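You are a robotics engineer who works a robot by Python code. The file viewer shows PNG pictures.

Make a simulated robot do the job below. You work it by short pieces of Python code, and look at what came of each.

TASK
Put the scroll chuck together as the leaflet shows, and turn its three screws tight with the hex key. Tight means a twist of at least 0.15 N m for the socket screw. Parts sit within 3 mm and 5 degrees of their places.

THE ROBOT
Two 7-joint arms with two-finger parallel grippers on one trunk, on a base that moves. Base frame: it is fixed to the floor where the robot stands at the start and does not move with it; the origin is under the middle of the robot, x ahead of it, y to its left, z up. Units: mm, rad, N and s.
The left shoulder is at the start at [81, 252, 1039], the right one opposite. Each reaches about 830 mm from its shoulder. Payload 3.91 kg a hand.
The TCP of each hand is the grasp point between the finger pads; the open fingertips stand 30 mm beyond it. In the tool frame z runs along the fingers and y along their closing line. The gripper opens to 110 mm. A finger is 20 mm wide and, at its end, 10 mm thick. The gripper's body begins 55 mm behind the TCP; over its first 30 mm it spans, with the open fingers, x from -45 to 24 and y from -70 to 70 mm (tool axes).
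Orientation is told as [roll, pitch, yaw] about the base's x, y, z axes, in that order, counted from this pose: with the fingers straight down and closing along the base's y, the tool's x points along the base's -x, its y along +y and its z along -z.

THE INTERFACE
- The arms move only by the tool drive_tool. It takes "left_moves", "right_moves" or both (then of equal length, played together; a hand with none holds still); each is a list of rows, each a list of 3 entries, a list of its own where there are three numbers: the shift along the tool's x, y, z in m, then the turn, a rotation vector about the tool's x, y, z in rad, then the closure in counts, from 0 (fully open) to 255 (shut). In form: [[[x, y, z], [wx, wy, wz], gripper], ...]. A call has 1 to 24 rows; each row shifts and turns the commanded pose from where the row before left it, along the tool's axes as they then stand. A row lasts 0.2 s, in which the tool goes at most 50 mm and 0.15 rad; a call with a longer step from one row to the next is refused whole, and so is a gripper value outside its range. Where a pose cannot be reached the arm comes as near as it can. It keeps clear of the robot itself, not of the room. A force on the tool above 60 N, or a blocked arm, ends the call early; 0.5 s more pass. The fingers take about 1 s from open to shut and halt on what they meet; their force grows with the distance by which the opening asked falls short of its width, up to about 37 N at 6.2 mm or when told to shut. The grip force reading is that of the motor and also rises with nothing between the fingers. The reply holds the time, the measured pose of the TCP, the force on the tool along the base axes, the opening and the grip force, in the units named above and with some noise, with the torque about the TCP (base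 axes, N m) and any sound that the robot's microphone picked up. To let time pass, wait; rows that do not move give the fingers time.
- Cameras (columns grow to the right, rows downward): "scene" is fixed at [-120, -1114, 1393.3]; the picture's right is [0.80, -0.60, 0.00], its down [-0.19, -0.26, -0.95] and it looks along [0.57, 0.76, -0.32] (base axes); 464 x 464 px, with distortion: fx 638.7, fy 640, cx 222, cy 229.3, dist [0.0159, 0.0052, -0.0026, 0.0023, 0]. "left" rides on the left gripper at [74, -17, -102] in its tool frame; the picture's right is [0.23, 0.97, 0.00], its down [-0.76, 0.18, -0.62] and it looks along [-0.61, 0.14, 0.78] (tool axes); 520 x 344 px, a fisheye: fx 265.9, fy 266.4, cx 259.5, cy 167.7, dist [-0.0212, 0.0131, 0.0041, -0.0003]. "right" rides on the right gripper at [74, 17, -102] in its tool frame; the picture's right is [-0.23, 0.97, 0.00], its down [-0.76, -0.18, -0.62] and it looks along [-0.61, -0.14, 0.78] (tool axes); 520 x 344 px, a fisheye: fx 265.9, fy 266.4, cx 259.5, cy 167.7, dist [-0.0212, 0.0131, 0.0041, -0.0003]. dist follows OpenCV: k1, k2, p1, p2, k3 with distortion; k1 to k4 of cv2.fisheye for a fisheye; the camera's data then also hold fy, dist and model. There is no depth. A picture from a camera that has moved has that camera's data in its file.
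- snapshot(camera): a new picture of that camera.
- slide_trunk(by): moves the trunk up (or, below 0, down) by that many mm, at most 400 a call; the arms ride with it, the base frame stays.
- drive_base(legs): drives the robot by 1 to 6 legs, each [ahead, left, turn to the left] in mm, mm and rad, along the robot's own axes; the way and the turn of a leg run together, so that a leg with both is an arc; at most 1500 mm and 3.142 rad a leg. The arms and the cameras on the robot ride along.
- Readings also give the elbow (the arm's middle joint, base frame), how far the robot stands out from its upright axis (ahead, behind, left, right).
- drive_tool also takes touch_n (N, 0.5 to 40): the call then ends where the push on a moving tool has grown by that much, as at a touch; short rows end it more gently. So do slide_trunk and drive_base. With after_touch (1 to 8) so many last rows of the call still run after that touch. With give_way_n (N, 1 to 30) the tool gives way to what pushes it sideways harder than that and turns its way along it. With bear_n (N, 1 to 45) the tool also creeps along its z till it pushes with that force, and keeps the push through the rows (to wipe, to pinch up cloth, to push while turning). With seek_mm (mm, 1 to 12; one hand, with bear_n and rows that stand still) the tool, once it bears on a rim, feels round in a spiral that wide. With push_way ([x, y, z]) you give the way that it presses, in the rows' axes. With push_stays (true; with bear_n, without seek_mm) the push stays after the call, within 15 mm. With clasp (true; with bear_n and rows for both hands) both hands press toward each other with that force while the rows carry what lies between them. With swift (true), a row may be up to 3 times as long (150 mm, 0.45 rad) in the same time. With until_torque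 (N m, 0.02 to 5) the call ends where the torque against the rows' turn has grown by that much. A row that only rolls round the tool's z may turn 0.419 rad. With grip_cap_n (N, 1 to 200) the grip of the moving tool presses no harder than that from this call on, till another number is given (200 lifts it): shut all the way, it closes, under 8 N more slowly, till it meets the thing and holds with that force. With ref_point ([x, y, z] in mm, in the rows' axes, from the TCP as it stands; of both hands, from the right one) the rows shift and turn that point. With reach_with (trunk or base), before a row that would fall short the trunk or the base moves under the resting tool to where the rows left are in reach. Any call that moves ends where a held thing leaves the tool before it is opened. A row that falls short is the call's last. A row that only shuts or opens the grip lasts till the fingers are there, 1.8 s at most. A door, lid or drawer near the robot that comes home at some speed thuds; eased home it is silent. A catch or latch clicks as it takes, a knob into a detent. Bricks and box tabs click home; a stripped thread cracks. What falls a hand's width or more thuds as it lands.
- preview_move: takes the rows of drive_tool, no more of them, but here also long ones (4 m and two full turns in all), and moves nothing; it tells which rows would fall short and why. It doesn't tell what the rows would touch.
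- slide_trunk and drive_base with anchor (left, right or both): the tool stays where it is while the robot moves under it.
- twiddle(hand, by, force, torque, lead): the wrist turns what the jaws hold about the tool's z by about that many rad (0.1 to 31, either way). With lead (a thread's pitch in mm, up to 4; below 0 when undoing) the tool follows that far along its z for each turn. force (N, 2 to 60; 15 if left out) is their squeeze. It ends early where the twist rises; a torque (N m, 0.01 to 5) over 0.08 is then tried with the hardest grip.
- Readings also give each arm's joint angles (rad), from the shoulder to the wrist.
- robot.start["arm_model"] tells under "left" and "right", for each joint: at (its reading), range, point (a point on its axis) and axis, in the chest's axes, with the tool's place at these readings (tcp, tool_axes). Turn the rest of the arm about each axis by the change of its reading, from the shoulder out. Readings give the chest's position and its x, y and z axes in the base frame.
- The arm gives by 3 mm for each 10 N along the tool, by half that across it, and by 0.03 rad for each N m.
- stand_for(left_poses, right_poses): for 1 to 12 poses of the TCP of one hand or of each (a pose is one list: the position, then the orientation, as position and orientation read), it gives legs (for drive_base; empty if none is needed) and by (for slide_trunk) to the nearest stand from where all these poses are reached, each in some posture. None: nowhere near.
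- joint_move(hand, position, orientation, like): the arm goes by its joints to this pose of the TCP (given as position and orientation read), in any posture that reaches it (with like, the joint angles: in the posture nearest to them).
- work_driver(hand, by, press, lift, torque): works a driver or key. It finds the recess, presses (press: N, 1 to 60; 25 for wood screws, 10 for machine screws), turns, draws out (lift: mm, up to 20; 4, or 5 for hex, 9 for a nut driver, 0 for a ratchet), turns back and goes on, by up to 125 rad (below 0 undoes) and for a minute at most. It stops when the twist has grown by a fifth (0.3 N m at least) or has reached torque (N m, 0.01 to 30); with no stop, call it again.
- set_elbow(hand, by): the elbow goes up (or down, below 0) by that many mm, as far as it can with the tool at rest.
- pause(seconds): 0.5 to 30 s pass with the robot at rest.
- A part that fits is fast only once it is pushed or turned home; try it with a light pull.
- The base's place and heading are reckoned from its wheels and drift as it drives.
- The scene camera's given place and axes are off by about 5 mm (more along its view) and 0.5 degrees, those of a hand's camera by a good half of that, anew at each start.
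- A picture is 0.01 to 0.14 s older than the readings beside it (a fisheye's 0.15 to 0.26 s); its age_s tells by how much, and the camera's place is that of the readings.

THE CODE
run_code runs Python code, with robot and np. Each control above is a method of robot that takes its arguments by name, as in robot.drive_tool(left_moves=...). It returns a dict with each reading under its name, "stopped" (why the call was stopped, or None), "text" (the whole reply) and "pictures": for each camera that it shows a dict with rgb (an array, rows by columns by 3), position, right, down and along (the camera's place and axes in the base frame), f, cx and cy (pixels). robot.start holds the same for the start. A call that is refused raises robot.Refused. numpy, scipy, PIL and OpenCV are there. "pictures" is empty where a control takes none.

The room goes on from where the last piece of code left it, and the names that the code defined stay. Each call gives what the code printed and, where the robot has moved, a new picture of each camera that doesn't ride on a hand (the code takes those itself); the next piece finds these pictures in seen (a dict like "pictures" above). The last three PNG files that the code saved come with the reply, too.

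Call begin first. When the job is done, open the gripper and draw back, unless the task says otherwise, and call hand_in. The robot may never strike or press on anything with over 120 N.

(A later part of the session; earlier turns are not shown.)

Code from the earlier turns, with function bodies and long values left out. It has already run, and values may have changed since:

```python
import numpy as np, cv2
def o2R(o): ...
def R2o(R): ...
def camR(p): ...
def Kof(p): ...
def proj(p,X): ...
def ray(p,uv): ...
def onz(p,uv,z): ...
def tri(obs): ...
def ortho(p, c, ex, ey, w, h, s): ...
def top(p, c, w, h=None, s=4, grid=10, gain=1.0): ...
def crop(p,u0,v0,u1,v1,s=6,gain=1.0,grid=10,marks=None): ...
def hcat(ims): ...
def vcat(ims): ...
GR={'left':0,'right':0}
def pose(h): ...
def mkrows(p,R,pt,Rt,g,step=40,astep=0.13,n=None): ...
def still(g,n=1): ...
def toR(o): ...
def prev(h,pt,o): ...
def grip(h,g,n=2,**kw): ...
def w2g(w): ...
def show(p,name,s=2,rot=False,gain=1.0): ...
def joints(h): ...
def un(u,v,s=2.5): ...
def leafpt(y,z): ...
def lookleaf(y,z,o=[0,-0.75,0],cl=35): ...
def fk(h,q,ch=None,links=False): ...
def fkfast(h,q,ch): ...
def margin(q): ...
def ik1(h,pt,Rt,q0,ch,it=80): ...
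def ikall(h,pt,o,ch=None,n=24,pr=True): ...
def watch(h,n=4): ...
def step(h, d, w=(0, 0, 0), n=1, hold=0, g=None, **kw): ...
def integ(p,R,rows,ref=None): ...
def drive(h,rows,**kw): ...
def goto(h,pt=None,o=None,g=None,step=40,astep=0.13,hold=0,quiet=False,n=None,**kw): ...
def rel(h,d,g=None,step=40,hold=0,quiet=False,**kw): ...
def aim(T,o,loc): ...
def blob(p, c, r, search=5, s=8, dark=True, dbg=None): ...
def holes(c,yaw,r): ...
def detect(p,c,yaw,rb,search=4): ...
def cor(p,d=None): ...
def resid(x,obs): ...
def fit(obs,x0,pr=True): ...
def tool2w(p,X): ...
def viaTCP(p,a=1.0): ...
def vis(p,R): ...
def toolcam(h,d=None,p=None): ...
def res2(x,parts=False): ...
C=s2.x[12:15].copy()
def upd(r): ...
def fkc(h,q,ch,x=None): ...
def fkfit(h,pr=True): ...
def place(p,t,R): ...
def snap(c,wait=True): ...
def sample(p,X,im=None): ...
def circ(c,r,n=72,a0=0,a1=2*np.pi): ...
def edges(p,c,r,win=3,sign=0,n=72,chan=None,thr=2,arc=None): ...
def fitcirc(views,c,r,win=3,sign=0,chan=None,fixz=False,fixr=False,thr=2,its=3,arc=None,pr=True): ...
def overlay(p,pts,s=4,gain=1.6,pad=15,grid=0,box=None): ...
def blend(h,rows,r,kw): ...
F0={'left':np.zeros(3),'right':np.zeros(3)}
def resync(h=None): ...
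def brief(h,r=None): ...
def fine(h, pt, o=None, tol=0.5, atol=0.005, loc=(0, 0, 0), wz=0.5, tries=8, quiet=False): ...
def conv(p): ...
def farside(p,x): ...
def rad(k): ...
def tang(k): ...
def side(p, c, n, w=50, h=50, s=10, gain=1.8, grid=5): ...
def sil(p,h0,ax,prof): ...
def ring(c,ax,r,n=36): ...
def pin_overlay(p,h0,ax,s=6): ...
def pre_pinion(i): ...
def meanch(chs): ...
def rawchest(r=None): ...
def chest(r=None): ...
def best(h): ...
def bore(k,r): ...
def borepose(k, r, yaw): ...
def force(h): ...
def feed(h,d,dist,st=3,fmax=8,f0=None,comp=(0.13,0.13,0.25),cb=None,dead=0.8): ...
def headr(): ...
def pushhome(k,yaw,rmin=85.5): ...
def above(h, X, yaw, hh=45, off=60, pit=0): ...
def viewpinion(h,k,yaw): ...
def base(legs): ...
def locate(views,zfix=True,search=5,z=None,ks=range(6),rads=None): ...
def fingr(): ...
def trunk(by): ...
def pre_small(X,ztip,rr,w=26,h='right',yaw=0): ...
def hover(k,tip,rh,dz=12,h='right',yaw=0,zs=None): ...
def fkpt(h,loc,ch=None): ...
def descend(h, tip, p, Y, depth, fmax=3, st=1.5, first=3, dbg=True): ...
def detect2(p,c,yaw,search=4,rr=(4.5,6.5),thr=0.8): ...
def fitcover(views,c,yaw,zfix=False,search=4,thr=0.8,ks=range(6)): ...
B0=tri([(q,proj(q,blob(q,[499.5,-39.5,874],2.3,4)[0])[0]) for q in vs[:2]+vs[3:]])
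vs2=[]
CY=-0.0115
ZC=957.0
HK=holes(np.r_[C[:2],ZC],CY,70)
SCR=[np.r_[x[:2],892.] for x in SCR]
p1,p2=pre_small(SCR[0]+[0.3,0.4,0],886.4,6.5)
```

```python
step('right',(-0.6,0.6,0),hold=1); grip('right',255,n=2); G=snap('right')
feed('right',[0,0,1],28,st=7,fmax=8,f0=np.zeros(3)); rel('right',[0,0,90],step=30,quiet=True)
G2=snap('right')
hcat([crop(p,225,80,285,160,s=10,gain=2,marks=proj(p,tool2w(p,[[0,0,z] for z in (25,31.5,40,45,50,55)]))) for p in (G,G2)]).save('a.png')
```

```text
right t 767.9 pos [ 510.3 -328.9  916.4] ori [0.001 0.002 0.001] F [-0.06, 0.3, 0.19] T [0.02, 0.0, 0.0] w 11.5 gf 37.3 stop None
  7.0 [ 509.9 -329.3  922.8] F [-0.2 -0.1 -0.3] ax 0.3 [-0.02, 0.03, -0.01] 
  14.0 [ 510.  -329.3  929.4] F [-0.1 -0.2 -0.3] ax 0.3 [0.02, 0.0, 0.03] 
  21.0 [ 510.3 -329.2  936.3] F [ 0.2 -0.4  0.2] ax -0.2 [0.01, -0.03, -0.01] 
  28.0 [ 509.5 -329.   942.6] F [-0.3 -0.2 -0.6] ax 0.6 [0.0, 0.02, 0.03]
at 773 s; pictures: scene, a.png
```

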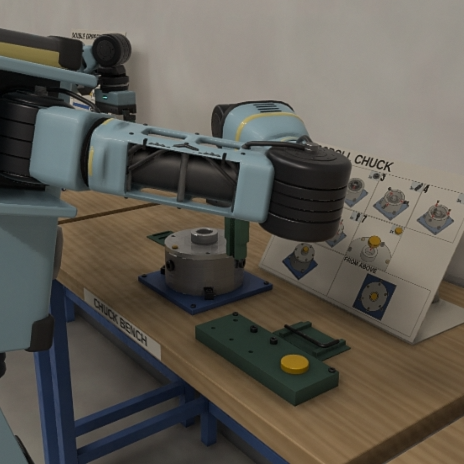

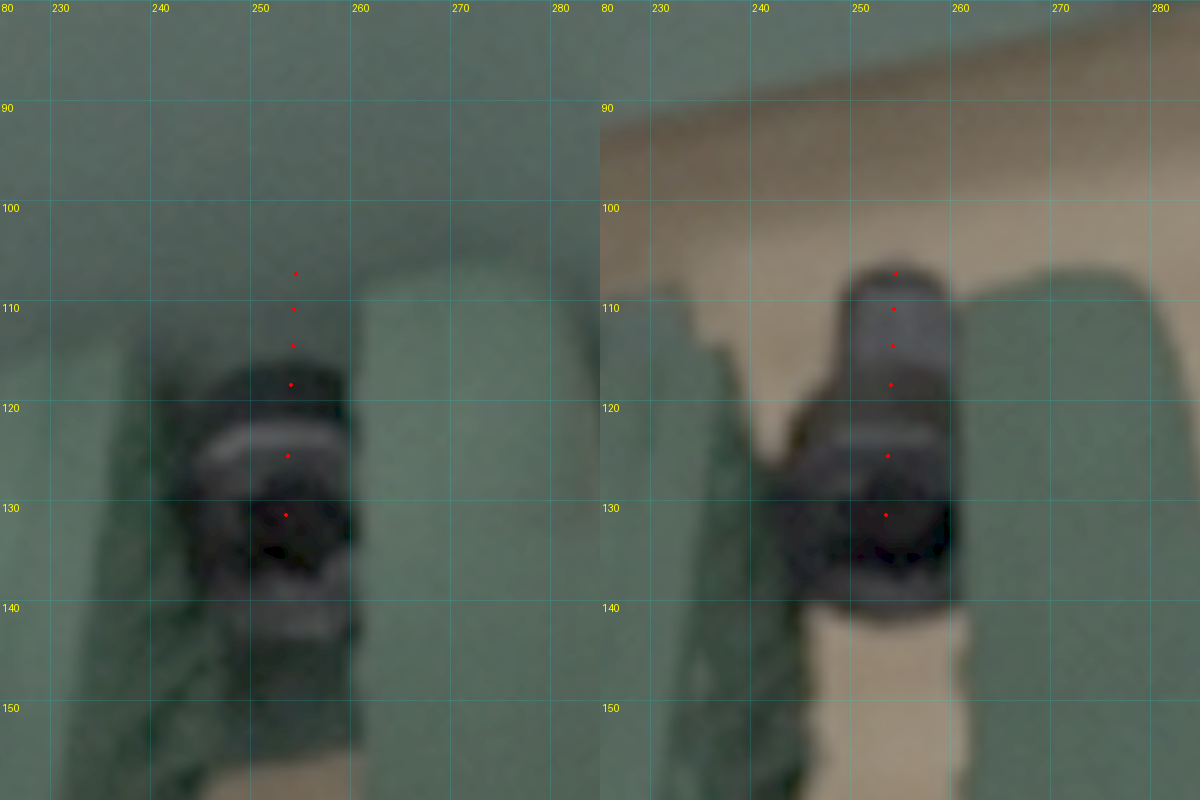

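```python
TIP=np.array([0,0.2,49.6])
p,Y=hover(0,TIP,4.5,dz=17,zs=ZC)
```

```text
hole seen [ 658.15 -130.7   957.  ] score 0.92 model [ 657.7 -130.3  957. ] tip [ 658.02 -130.62  973.92]
[]
at 778 s; pictures: scene, a.png
```

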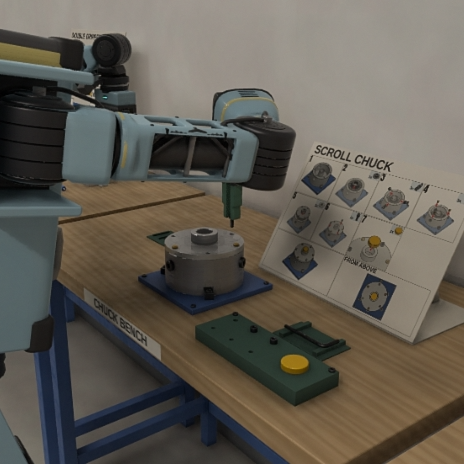

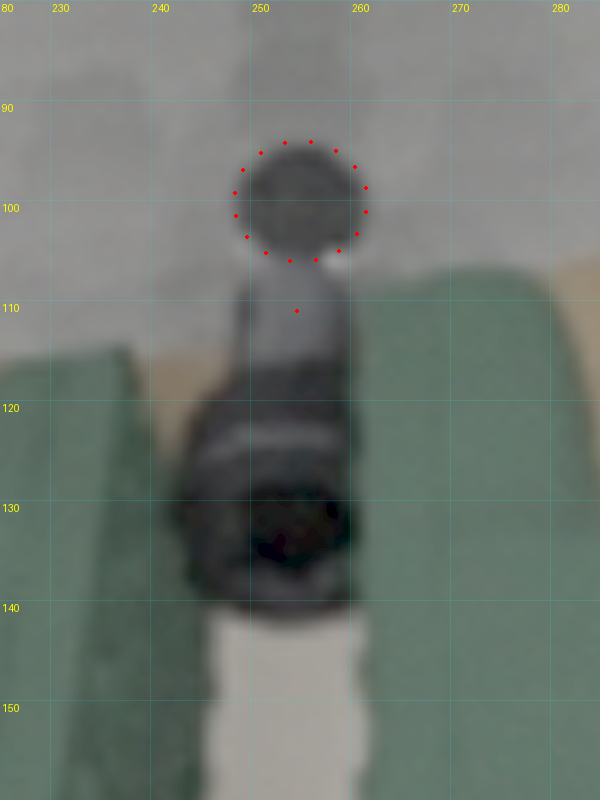

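```python
dz=descend('right',TIP,p,Y,17,fmax=3.0,st=1.5); brief('right')
p=snap('right'); crop(p,215,70,295,160,s=9,gain=2,marks=proj(p,circ(Y,4.5,16))).save('a.png')
```

```text
dz 2.2 exy [-0.9  0.9] F [ 0.6 -0.3  1. ]
   dz 2.4 exy [-0.4 -1. ] F [-0.1 -0.3 -0.2]
   dz 2.5 exy [-0.5 -1. ] F [-0.2 -0.2  0.3]
   dz 1.7 exy [0.6 0.3] F [-0.6 -0.2 -0. ]
   dz 1.5 exy [0.2 0.3] F [-0.   0.2  0.2]
   dz 1.6 exy [0.1 0.3] F [-0.4  0.4  0.1]
   dz 0.9 exy [-0.5  0.7] F [ 0.2  0.1 -0.5]
   dz -0.6 exy [0.5 0.8] F [ 0.1 -0.  -0. ]
   dz 1.0 exy [-0.4 -0.9] F [-0.3 -0.2  0. ]
   dz 1.0 exy [-0.4 -0.9] F [-0.5 -0.4  0. ]
   dz 1.0 exy [-0.4 -0.9] F [-0.2  0.  -0. ]
   dz 0.2 exy [0.8 0.2] F [-0.1 -0.  -0.3]
   dz 0.2 exy [0.8 0.2] F [-0.2  0.1 -0.1]
   dz 0.8 exy [-1.1 -0.4] F [-0.  -0.3 -0.4]
   dz 0.2 exy [0.8 0.2] F [ 0.2 -0.   0.3]
   dz 0.2 exy [0.8 0.2] F [ 0.  -0.   0.2]
   dz -0.2 exy [-0.5 -0.4] F [ 0.2  0.2 -0.3]
   dz 0.8 exy [-1.1 -0.4] F [-0.4 -0.2 -0.5]
   dz 0.6 exy [-0.3  0.6] F [ 0.  -0.2 -0.4]
   dz 0.9 exy [ 0.6 -0.1] F [-0.2 -0.2 -0.4]
   dz 0.9 exy [ 0.6 -0.1] F [-0.1  0.2 -0.3]
   dz 0.6 exy [-0.3  0.6] F [-0.4  0.1 -0.3]
   dz 0.5 exy [-1.  -0.3] F [ 0.   0.1 -0.7]
   dz 0.5 exy [-1.  -0.3] F [ 0.3 -0.2 -0.1]
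   dz -1.0 exy [-0.1  1. ] F [-0.  -0.4 -0.2]
   dz 0.9 exy [0.2 0.1] F [-0.1  0.3  0. ]
   dz -0.8 exy [ 0.4 -0.2] F [-0.1 -0.5  0.1]
   dz -2.2 exy [ 0.6 -0.5] F [-0.7  0.2 -0.3]
   dz -4.0 exy [ 0.6 -0. ] F [ 0.1  0.2 -0.4]
   dz -6.5 exy [0.8 0.1] F [ 0.2  0.3 -0.4]
   dz -7.2 exy [0.4 0.1] F [ 0.4 -0.  -0. ]
   dz -8.2 exy [ 0.4 -0.2] F [-0.  -0.2 -0.1]
   dz -9.1 exy [1.3 0.1] F [0.4 0.1 0.8]
   dz -10.3 exy [1.3 0.2] F [0.4 0.1 0.4]
   dz -11.5 exy [0.6 0.5] F [ 0.7  0.7 -0. ]
   dz -12.3 exy [ 0.2 -0.1] F [0.6 0.3 0.9]
   dz -13.3 exy [ 0.7 -0.9] F [-0.1  0.2  5. ]
right t 803.8 pos [ 656.9 -130.4  993.6] ori [ 0.002 -0.003  0.002] F [-0.1, 0.17, 5.0] T [0.01, -0.04, 0.01] w 11.5 gf 36.6 stop None
at 804 s; pictures: scene, a.png
```

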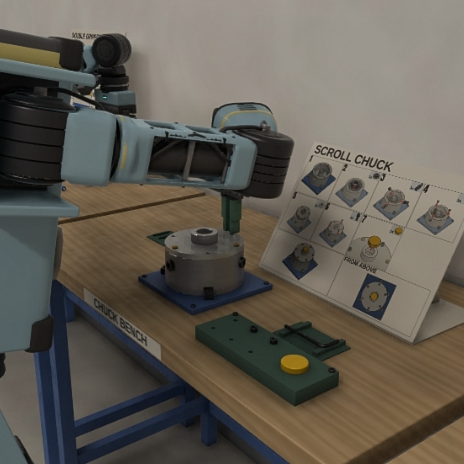

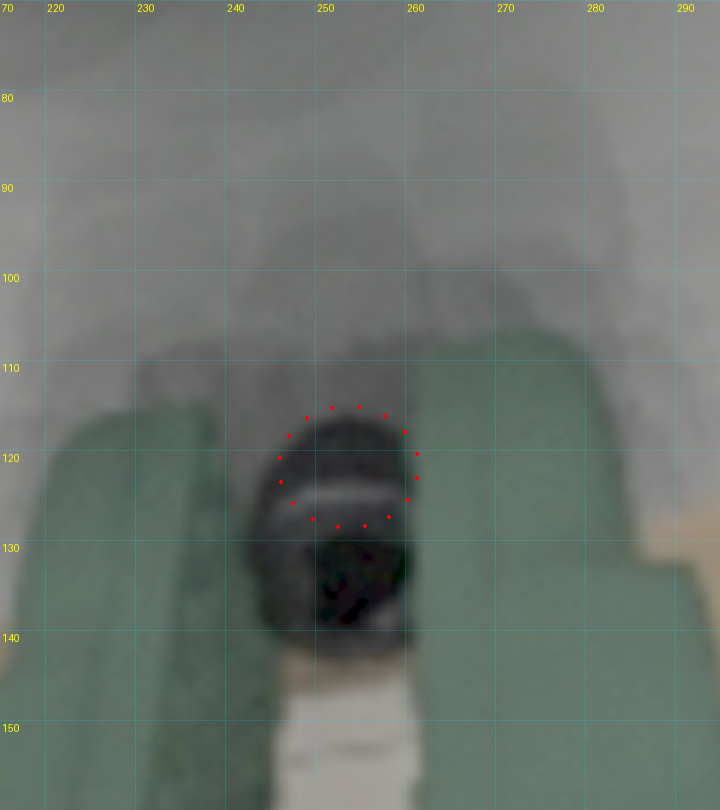

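```python
r=upd(robot.twiddle(hand='right',by=6.3,force=15,lead=1.25,torque=0.05)); print(r['text']); resync('right'); brief('right')
GR['right']=w2g(r['right_gripper_width'])
p=snap('right'); crop(p,215,70,295,160,s=9,gain=2,marks=proj(p,np.vstack([circ(Y,6.5,16),circ(Y+[0,0,11.3],6.5,16)]))).save('a.png')
```

```text
!! fingers rolled : 6.301
  !! strokes : 4
time_s: 828.5
left_position: [581.1, 202.6, 1122.0]
left_orientation: [-0.006, -0.005, 0.001]
left_wrist_force: [0.3, -0.1, 0.8]
left_mean force: [-0.01, -0.04, -0.22]
left_torque: [0.03, 0.0, 0.03]
left_gripper_width: 109.5
left_grip_force: 0.1
left_joint angles: [1.412, 0.949, -0.913, 1.925, 1.503, -1.977, 0.902]
left_elbow: [379.3, 405.5, 1189.9]
right_position: [658.7, -130.6, 993.0]
right_orientation: [0.003, 0.003, -0.024]
right_wrist_force: [-0.6, 0.2, -0.5]
right_mean force: [-0.07, -0.21, 0.03]
right_torque: [-0.02, 0.01, 0.01]
right_gripper_width: 19.7
right_grip_force: 0.1
right_joint angles: [1.299, 0.119, -1.045, 1.337, 0.995, -1.859, 1.025]
right_elbow: [477.6, -367.0, 1109.7]
trunk travel left (down, up): [-499.0, 16.0]
robot x, y, heading: [153.9, -103.2, -0.003]
stands out: [554.0, 280.0, 588.0, 342.0]
chest position: [153.1, -102.8, 1250.3]
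chest axes: [[0.9817, -0.005, -0.1906], [0.0051, 1.0, 0.0], [0.1906, -0.001, 0.9817]]
fingers rolled: 6.301
strokes: 4
right t 828.5 pos [ 658.5 -130.5  993.7] ori [ 0.006  0.002 -0.024] F [-0.07, -0.21, 0.03] T [-0.02, 0.01, 0.01] w 19.7 gf 0.1 stop None
at 829 s; pictures: scene, a.png
```

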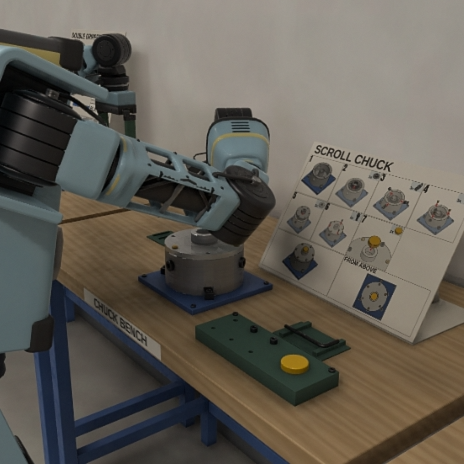

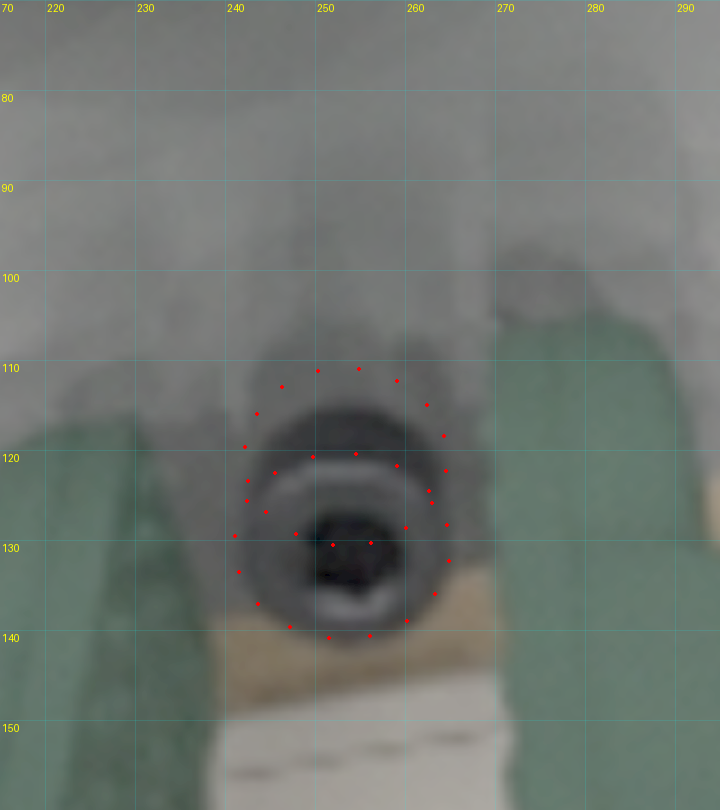

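```python
rel('right',[0,0,50],step=15,quiet=True,g=w2g(26))
goto('right',[530,-330,1035],[0,0,0],quiet=True); joints('right')
SCR=[x+[-0.8,0.7,0] for x in SCR]
p1,p2=pre_small(SCR[1],886.4,6.5); joints('right')
cs=[fitcirc([p],SCR[1],3.1,win=1.8,sign=1,fixz=True) for p in (p1,p2)]; print(p2['tcp'][1].T@(cs[1][:3]-p2['tcp'][0]))
```

```text
right [1.384, 0.909, -1.197, 2.147, 1.41, -1.747, 1.169] elbow [383.2, -601.7, 1173.6] trunk [-499.0, 16.0]
fine 2 err [ 0.05  0.21 -0.73] ang [-1.72  0.85  1.83]
right t 840.3 pos [ 510.1 -379.1  917.4] ori [ 0.002 -0.001 -0.002] F [-0.2, -0.8, 0.6] T [0.01, 0.01, 0.02] w 26.0 gf 0.0 stop None
right [1.154, 1.047, -1.307, 2.117, 1.178, -1.491, 1.042] elbow [330.4, -631.4, 1143.0] trunk [-499.0, 16.0]
circle [ 510.56 -379.82  892.      3.24] n [72] mad 0.10
circle [ 510.29 -379.22  892.      3.15] n [72] mad 0.10
[-0.36 -0.36 25.26]
at 841 s; pictures: scene, a.png
```

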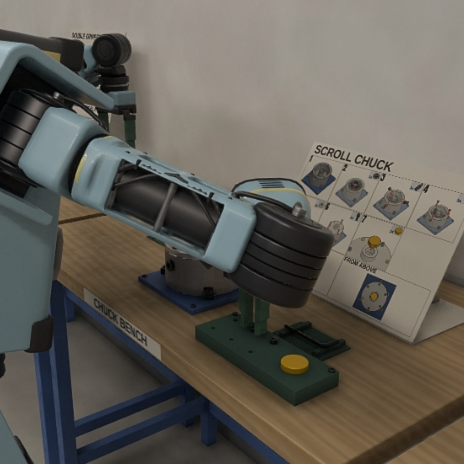

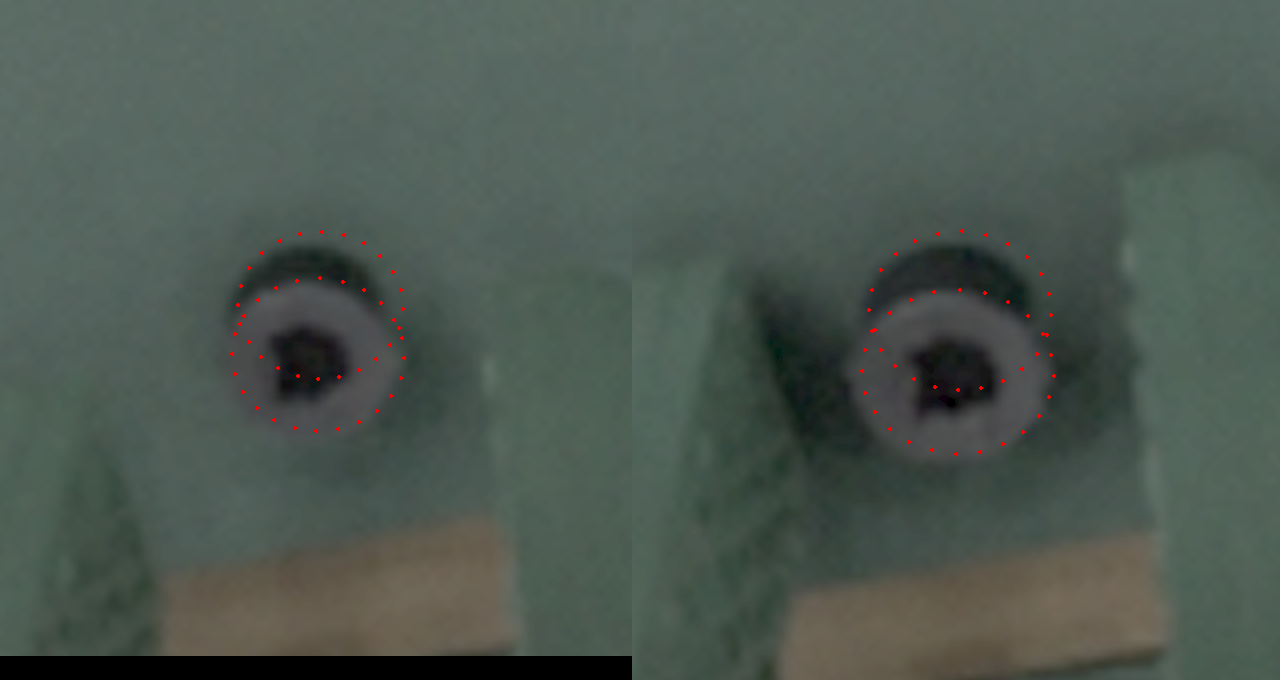

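```python
step('right',(0.2,-0.3,-0.8),hold=1); grip('right',255,n=2)
feed('right',[0,0,1],28,st=7,fmax=8,f0=np.zeros(3)); rel('right',[0,0,100],step=30,quiet=True)
p,Y=hover(2,TIP,4.5,dz=17,zs=ZC); joints('right')
```

```text
right t 842.3 pos [ 511.6 -379.1  916.2] ori [ 0.002 -0.001 -0.002] F [0.12, 0.01, 0.26] T [0.0, 0.0, 0.0] w 11.3 gf 36.8 stop None
  7.0 [ 511.3 -378.7  924.1] F [-0.2 -0.8 -0.2] ax 0.1 [0.0, 0.02, 0.0] 
  14.0 [ 511.3 -378.5  930.9] F [-0.5  0.   0.1] ax -0.1 [-0.01, -0.03, -0.01] 
  21.0 [ 511.8 -378.   936.6] F [ 0.3  0.  -0.2] ax 0.2 [0.01, -0.01, -0.02] 
  28.0 [ 512.3 -378.4  943.9] F [-0.4 -0.2  0.4] ax -0.4 [0.0, 0.02, 0.0] 
hole seen [554.4  -69.61 957.  ] score 0.74 model [553.4  -68.48 957.  ] tip [553.53 -68.27 973.72]
[]
right [1.56, 0.134, -1.442, 1.651, 1.377, -1.684, 1.491] elbow [499.9, -370.6, 1181.0] trunk [-499.0, 16.0]
at 851 s; pictures: scene, a.png
```

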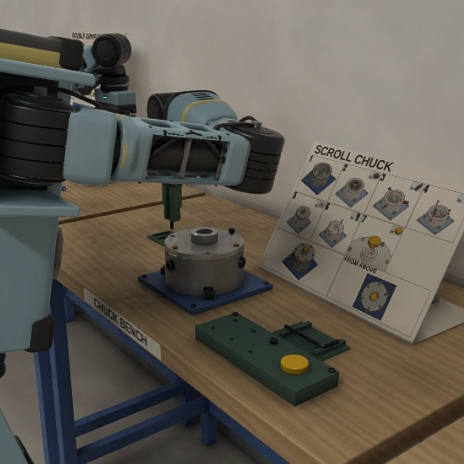

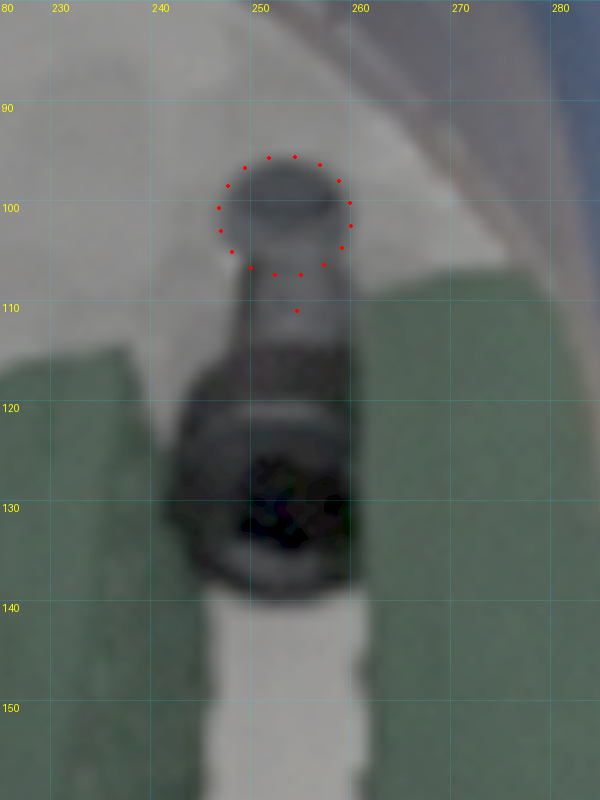

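```python
TIP2=np.array([1.3,0.1,49.4])
dz=descend('right',TIP2,p,Y,17,fmax=3.0,st=1.5,dbg=False); print(dz); brief('right')
p=snap('right'); crop(p,215,70,295,160,s=9,gain=2,marks=proj(p,circ(Y,4.5,16))).save('a.png')
```

```text
-11.790800219024504
right t 861.5 pos [555.5 -69.2 994.1] ori [-0.     0.001 -0.003] F [-1.96, -2.52, 4.66] T [-0.07, 0.01, 0.0] w 11.3 gf 36.9 stop None
at 862 s; pictures: scene, a.png
```

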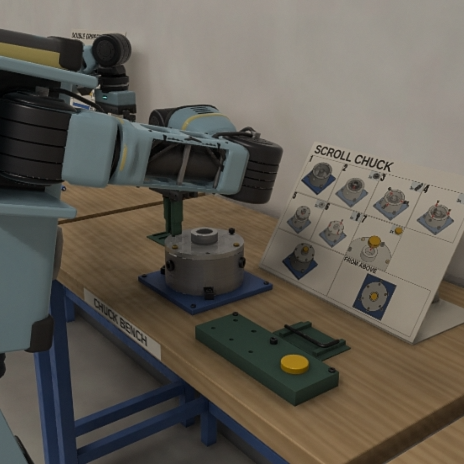

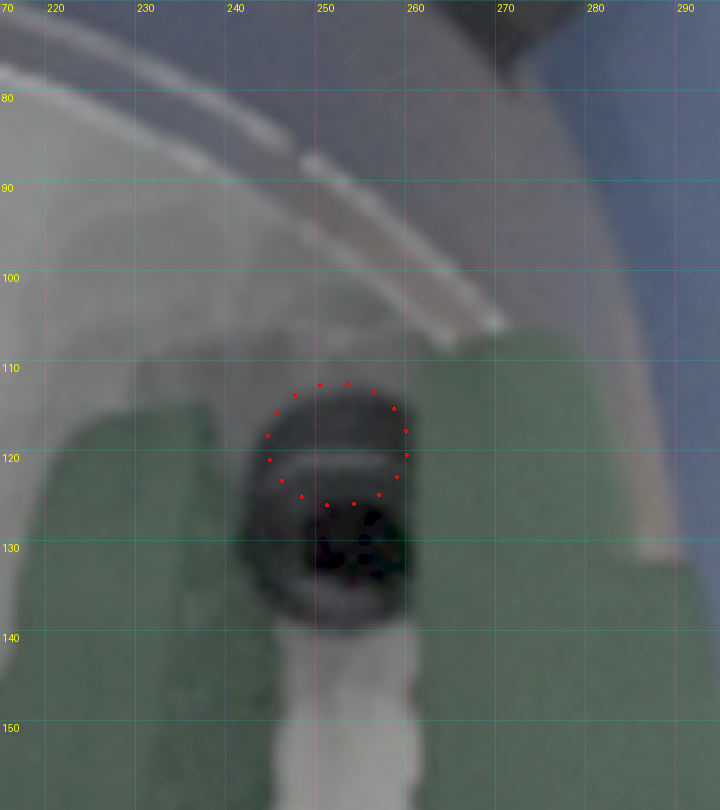

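```python
def headpos(p,X,z):
    c=fitcirc([p],np.r_[X[:2],z],3.1,win=1.8,sign=1,fixz=True,pr=False); return c
def centre_on(X,zh,ztcp,h='right',n=4):
    for i in range(n):
        p=snap(h); t,R=p['tcp']; c=headpos(p,X,zh); l=R.T@(c[:3]-t); e=R@np.r_[l[:2],0]; e[2]=ztcp-t[2]; print('head',c,'off',e)
        if np.linalg.norm(e[:2])<0.5 and abs(e[2])<0.9: break
        step(h,e*0.7,hold=1)
    return p
step('right',(-0.4,-0.4,0.6),hold=1); drive('right',still(w2g(20),2)); step('right',(-1.2,0,0),hold=1)
p=centre_on(HK[2],969.5,993.3)
r=upd(robot.twiddle(hand='right',by=6.3,force=15,lead=1.25,torque=0.05)); resync('right'); brief('right'); GR['right']=w2g(r['right_gripper_width'])
p2=snap('right'); hcat([crop(q,215,70,295,160,s=8,gain=2,marks=proj(q,np.vstack([circ(HK[2],6.5,16),circ(HK[2]+[0,0,11.3],6.5,16)]))) for q in (p,p2)]).save('a.png')
```

```text
head [554.08 -69.05 969.5    3.29] off [0.68 0.76 2.37]
head [554.03 -68.97 969.5    3.2 ] off [0.78 0.94 0.62]
head [554.3  -68.08 969.5    3.11] off [-0.36 -0.1  -0.42]
  !! fingers rolled : 6.301
  !! strokes : 3
right t 890.6 pos [554.  -69.1 991.1] ori [-0.01  -0.002 -0.021] F [0.05, -0.23, 0.2] T [-0.01, -0.04, -0.02] w 20.0 gf 0.1 stop None
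at 891 s; pictures: scene, a.png
```

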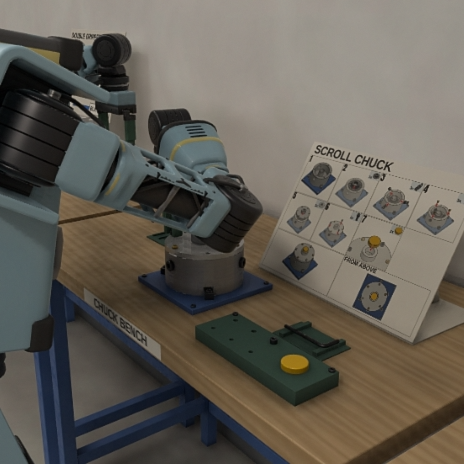

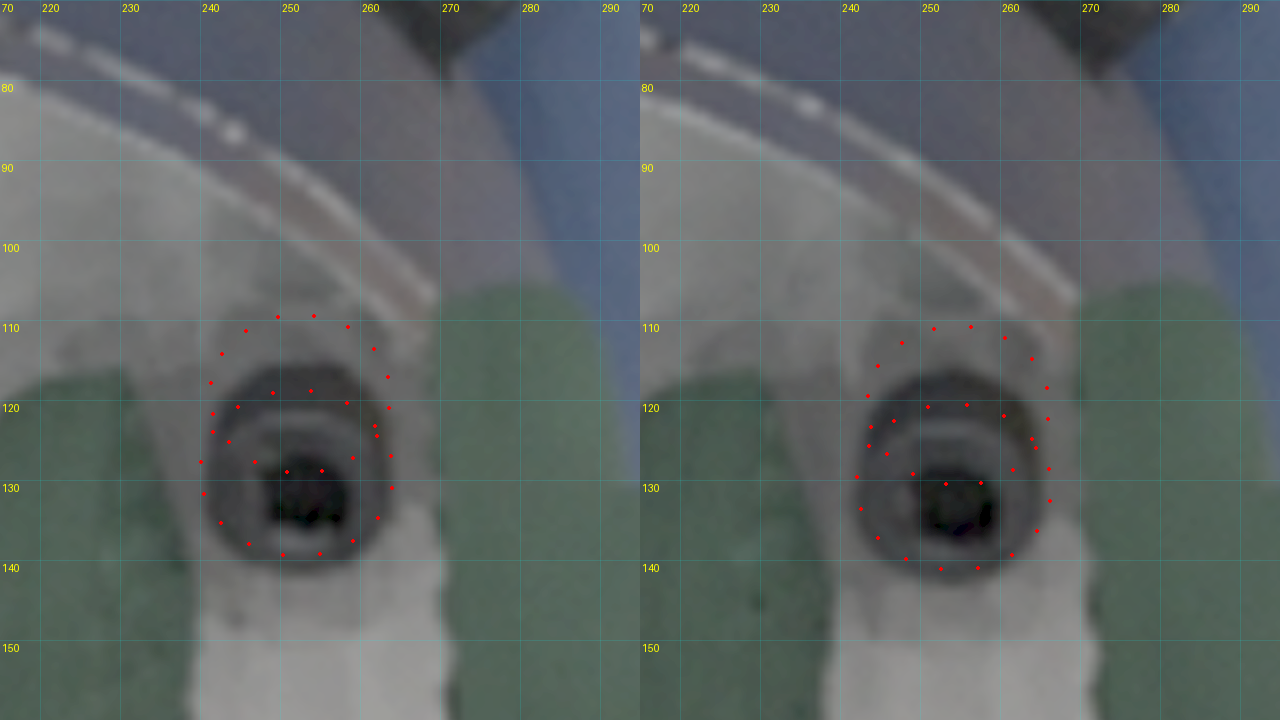

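```python
rel('right',[0,0,50],step=15,quiet=True,g=w2g(26))
goto('right',[530,-330,1040],[0,0,0],quiet=True)
p1,p2=pre_small(SCR[2]+[0,-0.3,0],886.2,6.5)
p=centre_on(SCR[2],892,916.5)
```

```text
fine 5 err [ 0.1  -0.14  0.12] ang [-2.29  3.62  2.6 ]
right t 903.2 pos [ 509.4 -429.   916.4] ori [ 0.002 -0.004 -0.003] F [1.0, 0.4, 0.4] T [0.0, 0.02, 0.0] w 25.9 gf 0.1 stop None
head [ 509.72 -429.06  892.      3.02] off [0.28 0.45 0.54]
head [ 509.79 -429.65  892.      3.18] off [ 0.06 -0.05 -1.08]
head [ 510.32 -428.87  892.      3.22] off [-0.12 -0.15 -0.1 ]
at 907 s; pictures: scene, a.png
```

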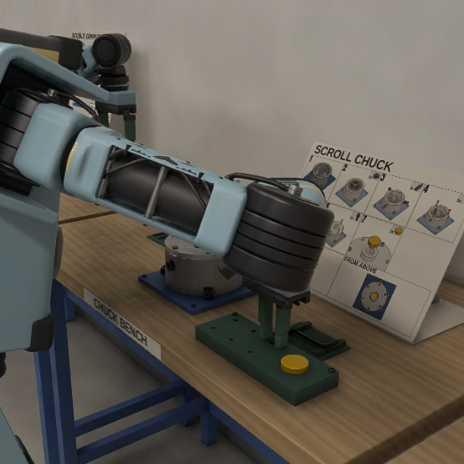

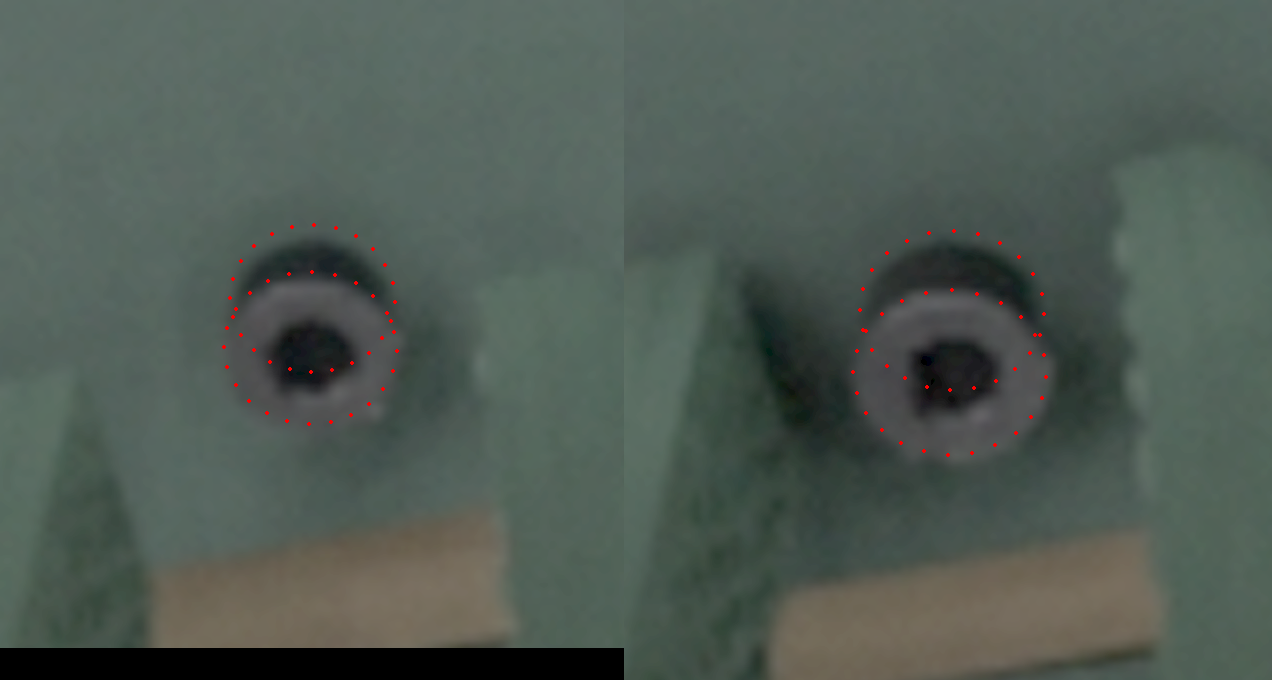

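```python
grip('right',255,n=2)
feed('right',[0,0,1],28,st=7,fmax=8,f0=np.zeros(3)); rel('right',[0,0,100],step=30,quiet=True)
p,Y=hover(4,TIP,4.5,dz=17,zs=ZC); joints('right')
```

```text
right t 907.3 pos [ 510.5 -428.8  916.6] ori [ 0.002 -0.004  0.006] F [0.21, 0.0, 0.5] T [-0.04, 0.0, 0.02] w 11.6 gf 36.7 stop None
  7.0 [ 509.9 -429.   923.6] F [-0.2  0.1  0. ] ax -0.0 [-0.01, 0.03, 0.0] 
  14.0 [ 510.3 -429.2  930.7] F [-0.4  0.   0.2] ax -0.2 [-0.03, -0.02, 0.0] 
  21.0 [ 510.2 -428.   938.2] F [-0.1 -0.   0.3] ax -0.3 [0.0, 0.01, 0.02] 
  28.0 [ 509.1 -427.7  943.4] F [ 0.1 -0.  -0.2] ax 0.2 [0.01, -0.02, 0.01] 
hole seen [ 552.54 -189.94  957.  ] score 0.66 model [ 552.01 -189.72  957.  ] tip [ 551.59 -189.34  973.86]
[]
right [1.522, 0.485, -1.395, 1.92, 1.395, -1.703, 1.403] elbow [473.7, -483.8, 1178.7] trunk [-499.0, 15.0]
at 919 s; pictures: scene, a.png
```

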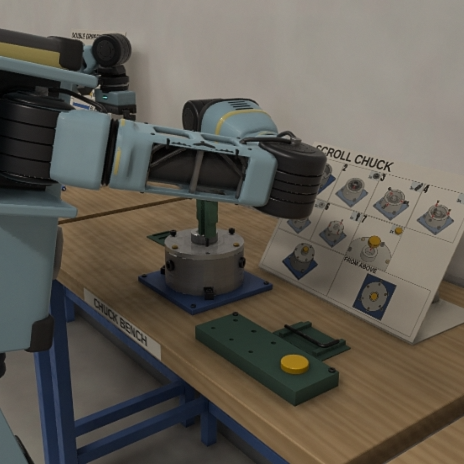

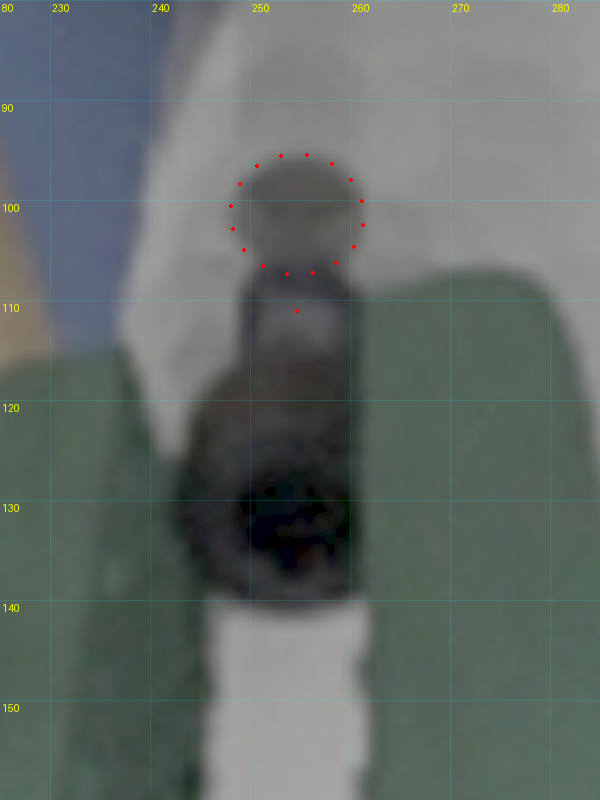

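```python
TIP3=np.array([0.3,0.4,49.7])
dz=descend('right',TIP3,p,Y,17,fmax=3.0,st=1.5,dbg=False); print(dz); brief('right')
if dz<-10.5:
    step('right',(0,0,0.6),hold=1); drive('right',still(w2g(20),2))
    p=centre_on(HK[4],969.5,993.3)
    r=upd(robot.twiddle(hand='right',by=6.3,force=15,lead=1.25,torque=0.05)); resync('right'); brief('right'); GR['right']=w2g(r['right_gripper_width'])
p2=snap('right'); hcat([crop(q,215,70,295,160,s=8,gain=2,marks=proj(q,np.vstack([circ(HK[4],6.5,16),circ(HK[4]+[0,0,11.3],6.5,16)]))) for q in (p,p2)]).save('a.png')
```

```text
-11.290631481711216
right t 932.2 pos [ 553.5 -190.3  995. ] ori [-0.004 -0.002 -0.008] F [1.33, -2.28, 5.18] T [-0.07, -0.06, -0.01] w 11.6 gf 37.2 stop None
head [ 553.66 -189.81  969.5     3.18] off [ 0.39  0.54 -1.52]
head [ 553.54 -189.81  969.5     3.18] off [ 0.84 -0.33  1.93]
head [ 554.13 -190.6   969.5     3.52] off [ 0.29 -0.73  1.41]
head [ 553.34 -189.55  969.5     3.13] off [-0.86  0.51  0.71]
  !! fingers rolled : 6.301
  !! strokes : 3
right t 962.0 pos [ 553.4 -190.3  992.5] ori [-0.002  0.003 -0.022] F [0.15, 0.13, 0.16] T [0.01, -0.01, -0.02] w 20.0 gf 0.1 stop None
at 963 s; pictures: scene, a.png
```

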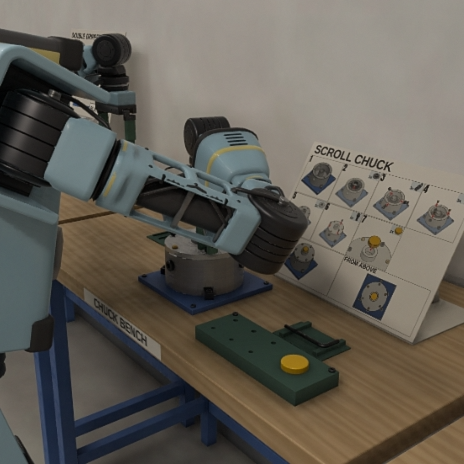

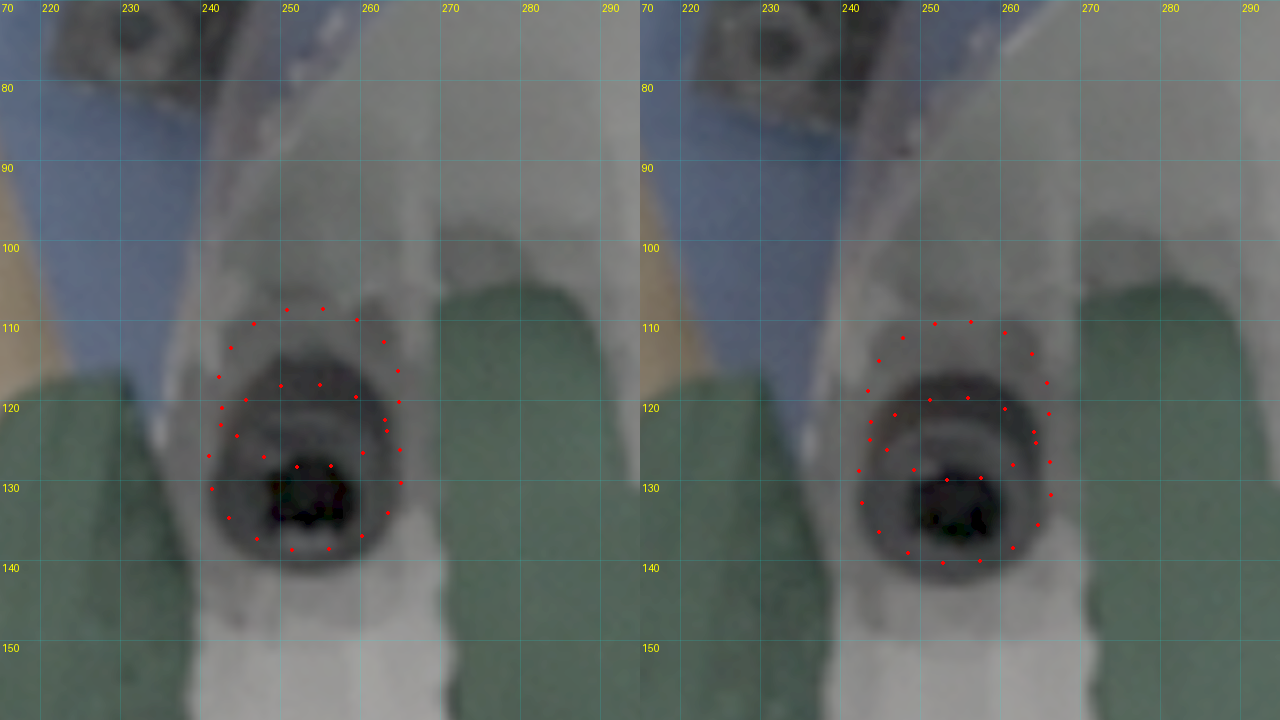

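```python
rel('right',[0,0,45],step=15,quiet=True,g=w2g(26)); drive('right',still(0,1))
def survey(h='right',zs=(968,968,968),yaws=(0,1.2,2.2,-1.0)):
    vs=[]
    for yaw in yaws:
        o=[0,0,yaw]; goto(h,aim(np.r_[C[:2],ZC],o,(-30,0,80)),o,quiet=True); vs.append(snap(h))
    out={}
    for k,z in zip((0,2,4),zs): out[k]=fitcirc(vs,np.r_[HK[k][:2],z],3.1,win=2,sign=1)
    hubc=fitcirc(vs,np.r_[C[:2],976],16.6,sign=1)
    return vs,out,hubc
vs3,HD,hubc=survey()
overlay(vs3[0],[circ(HD[k][:3],6.5,16) for k in HD],s=4.5,gain=1.4,pad=40).save('a.png')
```

```text
!! right hand out of reach, approached as far as the arm can : row 18 (row 18: joint 7 at its end (1 is at the shoulder); short by 3.0 mm and 0.105 rad)
circle [ 658.41 -130.5   968.71    2.93] n [72, 72, 72, 72] mad 0.30
circle [553.75 -68.99 969.32   3.19] n [72, 72, 72, 71] mad 0.22
circle [ 552.67 -190.05  968.89    3.3 ] n [72, 72, 72, 72] mad 0.23
circle [ 588.54 -129.9   976.77   16.6 ] n [72, 72, 72, 72] mad 0.29
at 976 s; pictures: scene, a.png
```

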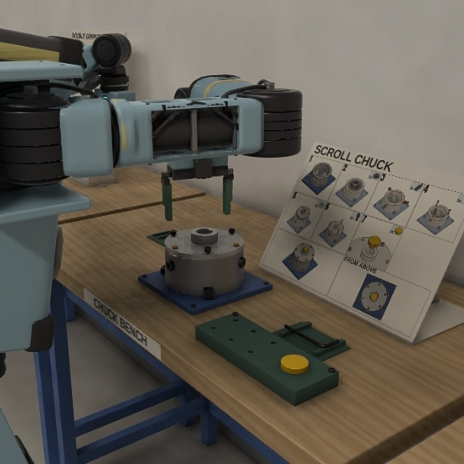

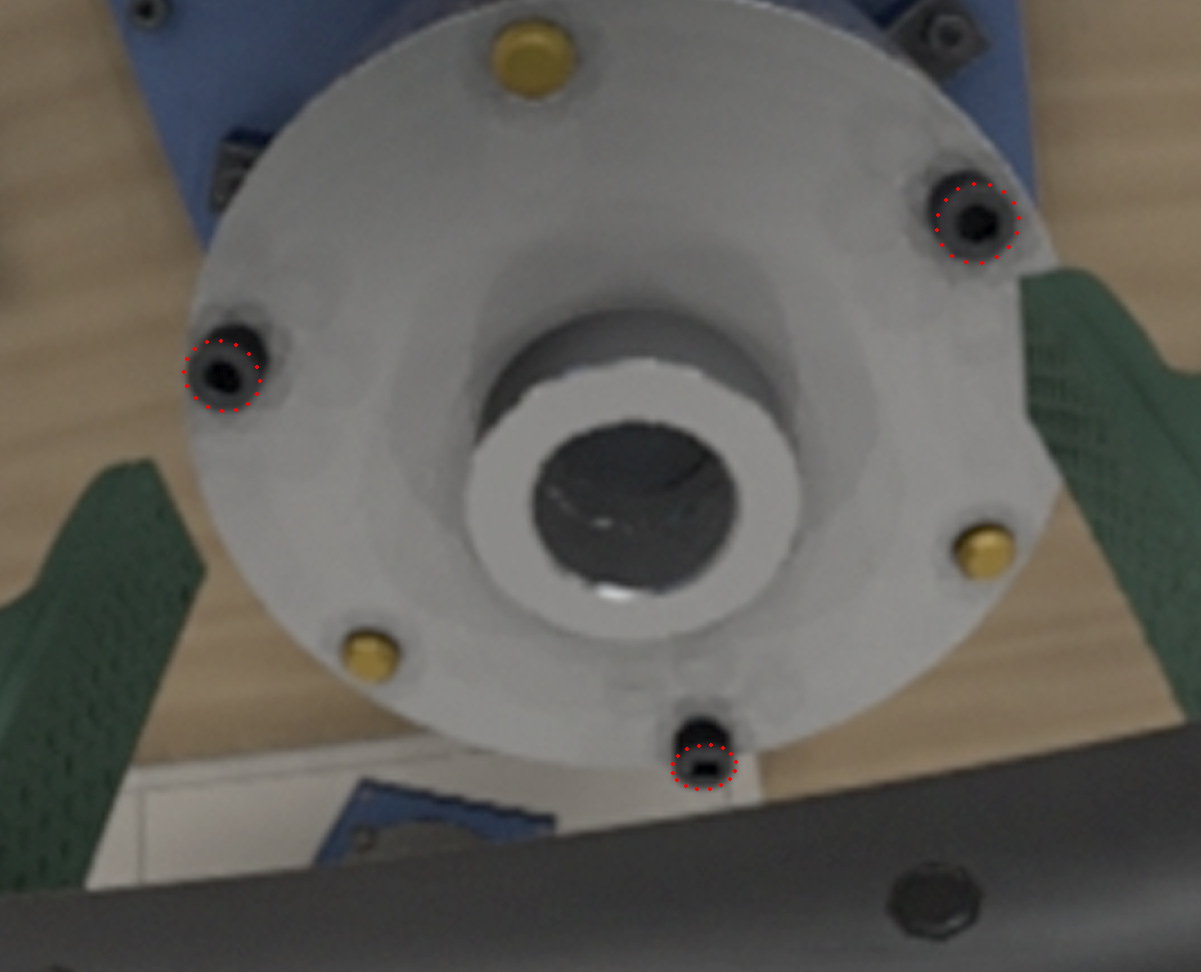

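```python
joints('right')
for yaw in (3.6,2.2,0.8): goto('right',[570,-200,1050],[0,0,yaw],quiet=True)
goto('right',[570,-350,1030],[0,0,0],quiet=True); joints('right')
KC=np.array([585,-430,874.]); KV=[]
for yaw,loc in [(1.57,(-20,0,80)),(0,(-20,0,75)),(-1.57,(-20,0,75))]:
    o=[0,0,yaw]; goto('right',aim(KC,o,loc),o,quiet=True); KV.append(snap('right'))
KV+=[]
dot=tri([(q,proj(q,blob(q,[580.5,-429.5,877],1.6,3,dark=False)[0])[0]) for q in KV]); print(dot)
vcat([top(p,np.r_[KC[:2],874],130,70,s=8,gain=1.8,grid=5) for p in KV]).save('a.png'); joints('right')
```

```text
right [1.752, 0.269, -1.621, 1.672, 1.555, -1.52, -3.004] elbow [496.5, -414.5, 1240.8] trunk [-499.0, 15.0]
right [1.761, 0.92, -1.649, 1.986, 1.539, -1.499, 1.063] elbow [394.2, -601.4, 1243.1] trunk [-499.0, 15.0]
(array([ 580.7 , -429.7 ,  876.83]), [array([0.4, 0.3]), array([-0.5, -0.1]), array([ 0.5, -0.2])])
right [1.566, 1.005, -1.646, 1.857, 1.403, -1.372, 2.433] elbow [371.5, -621.4, 1201.2] trunk [-499.0, 15.0]
at 995 s; pictures: scene, a.png
```

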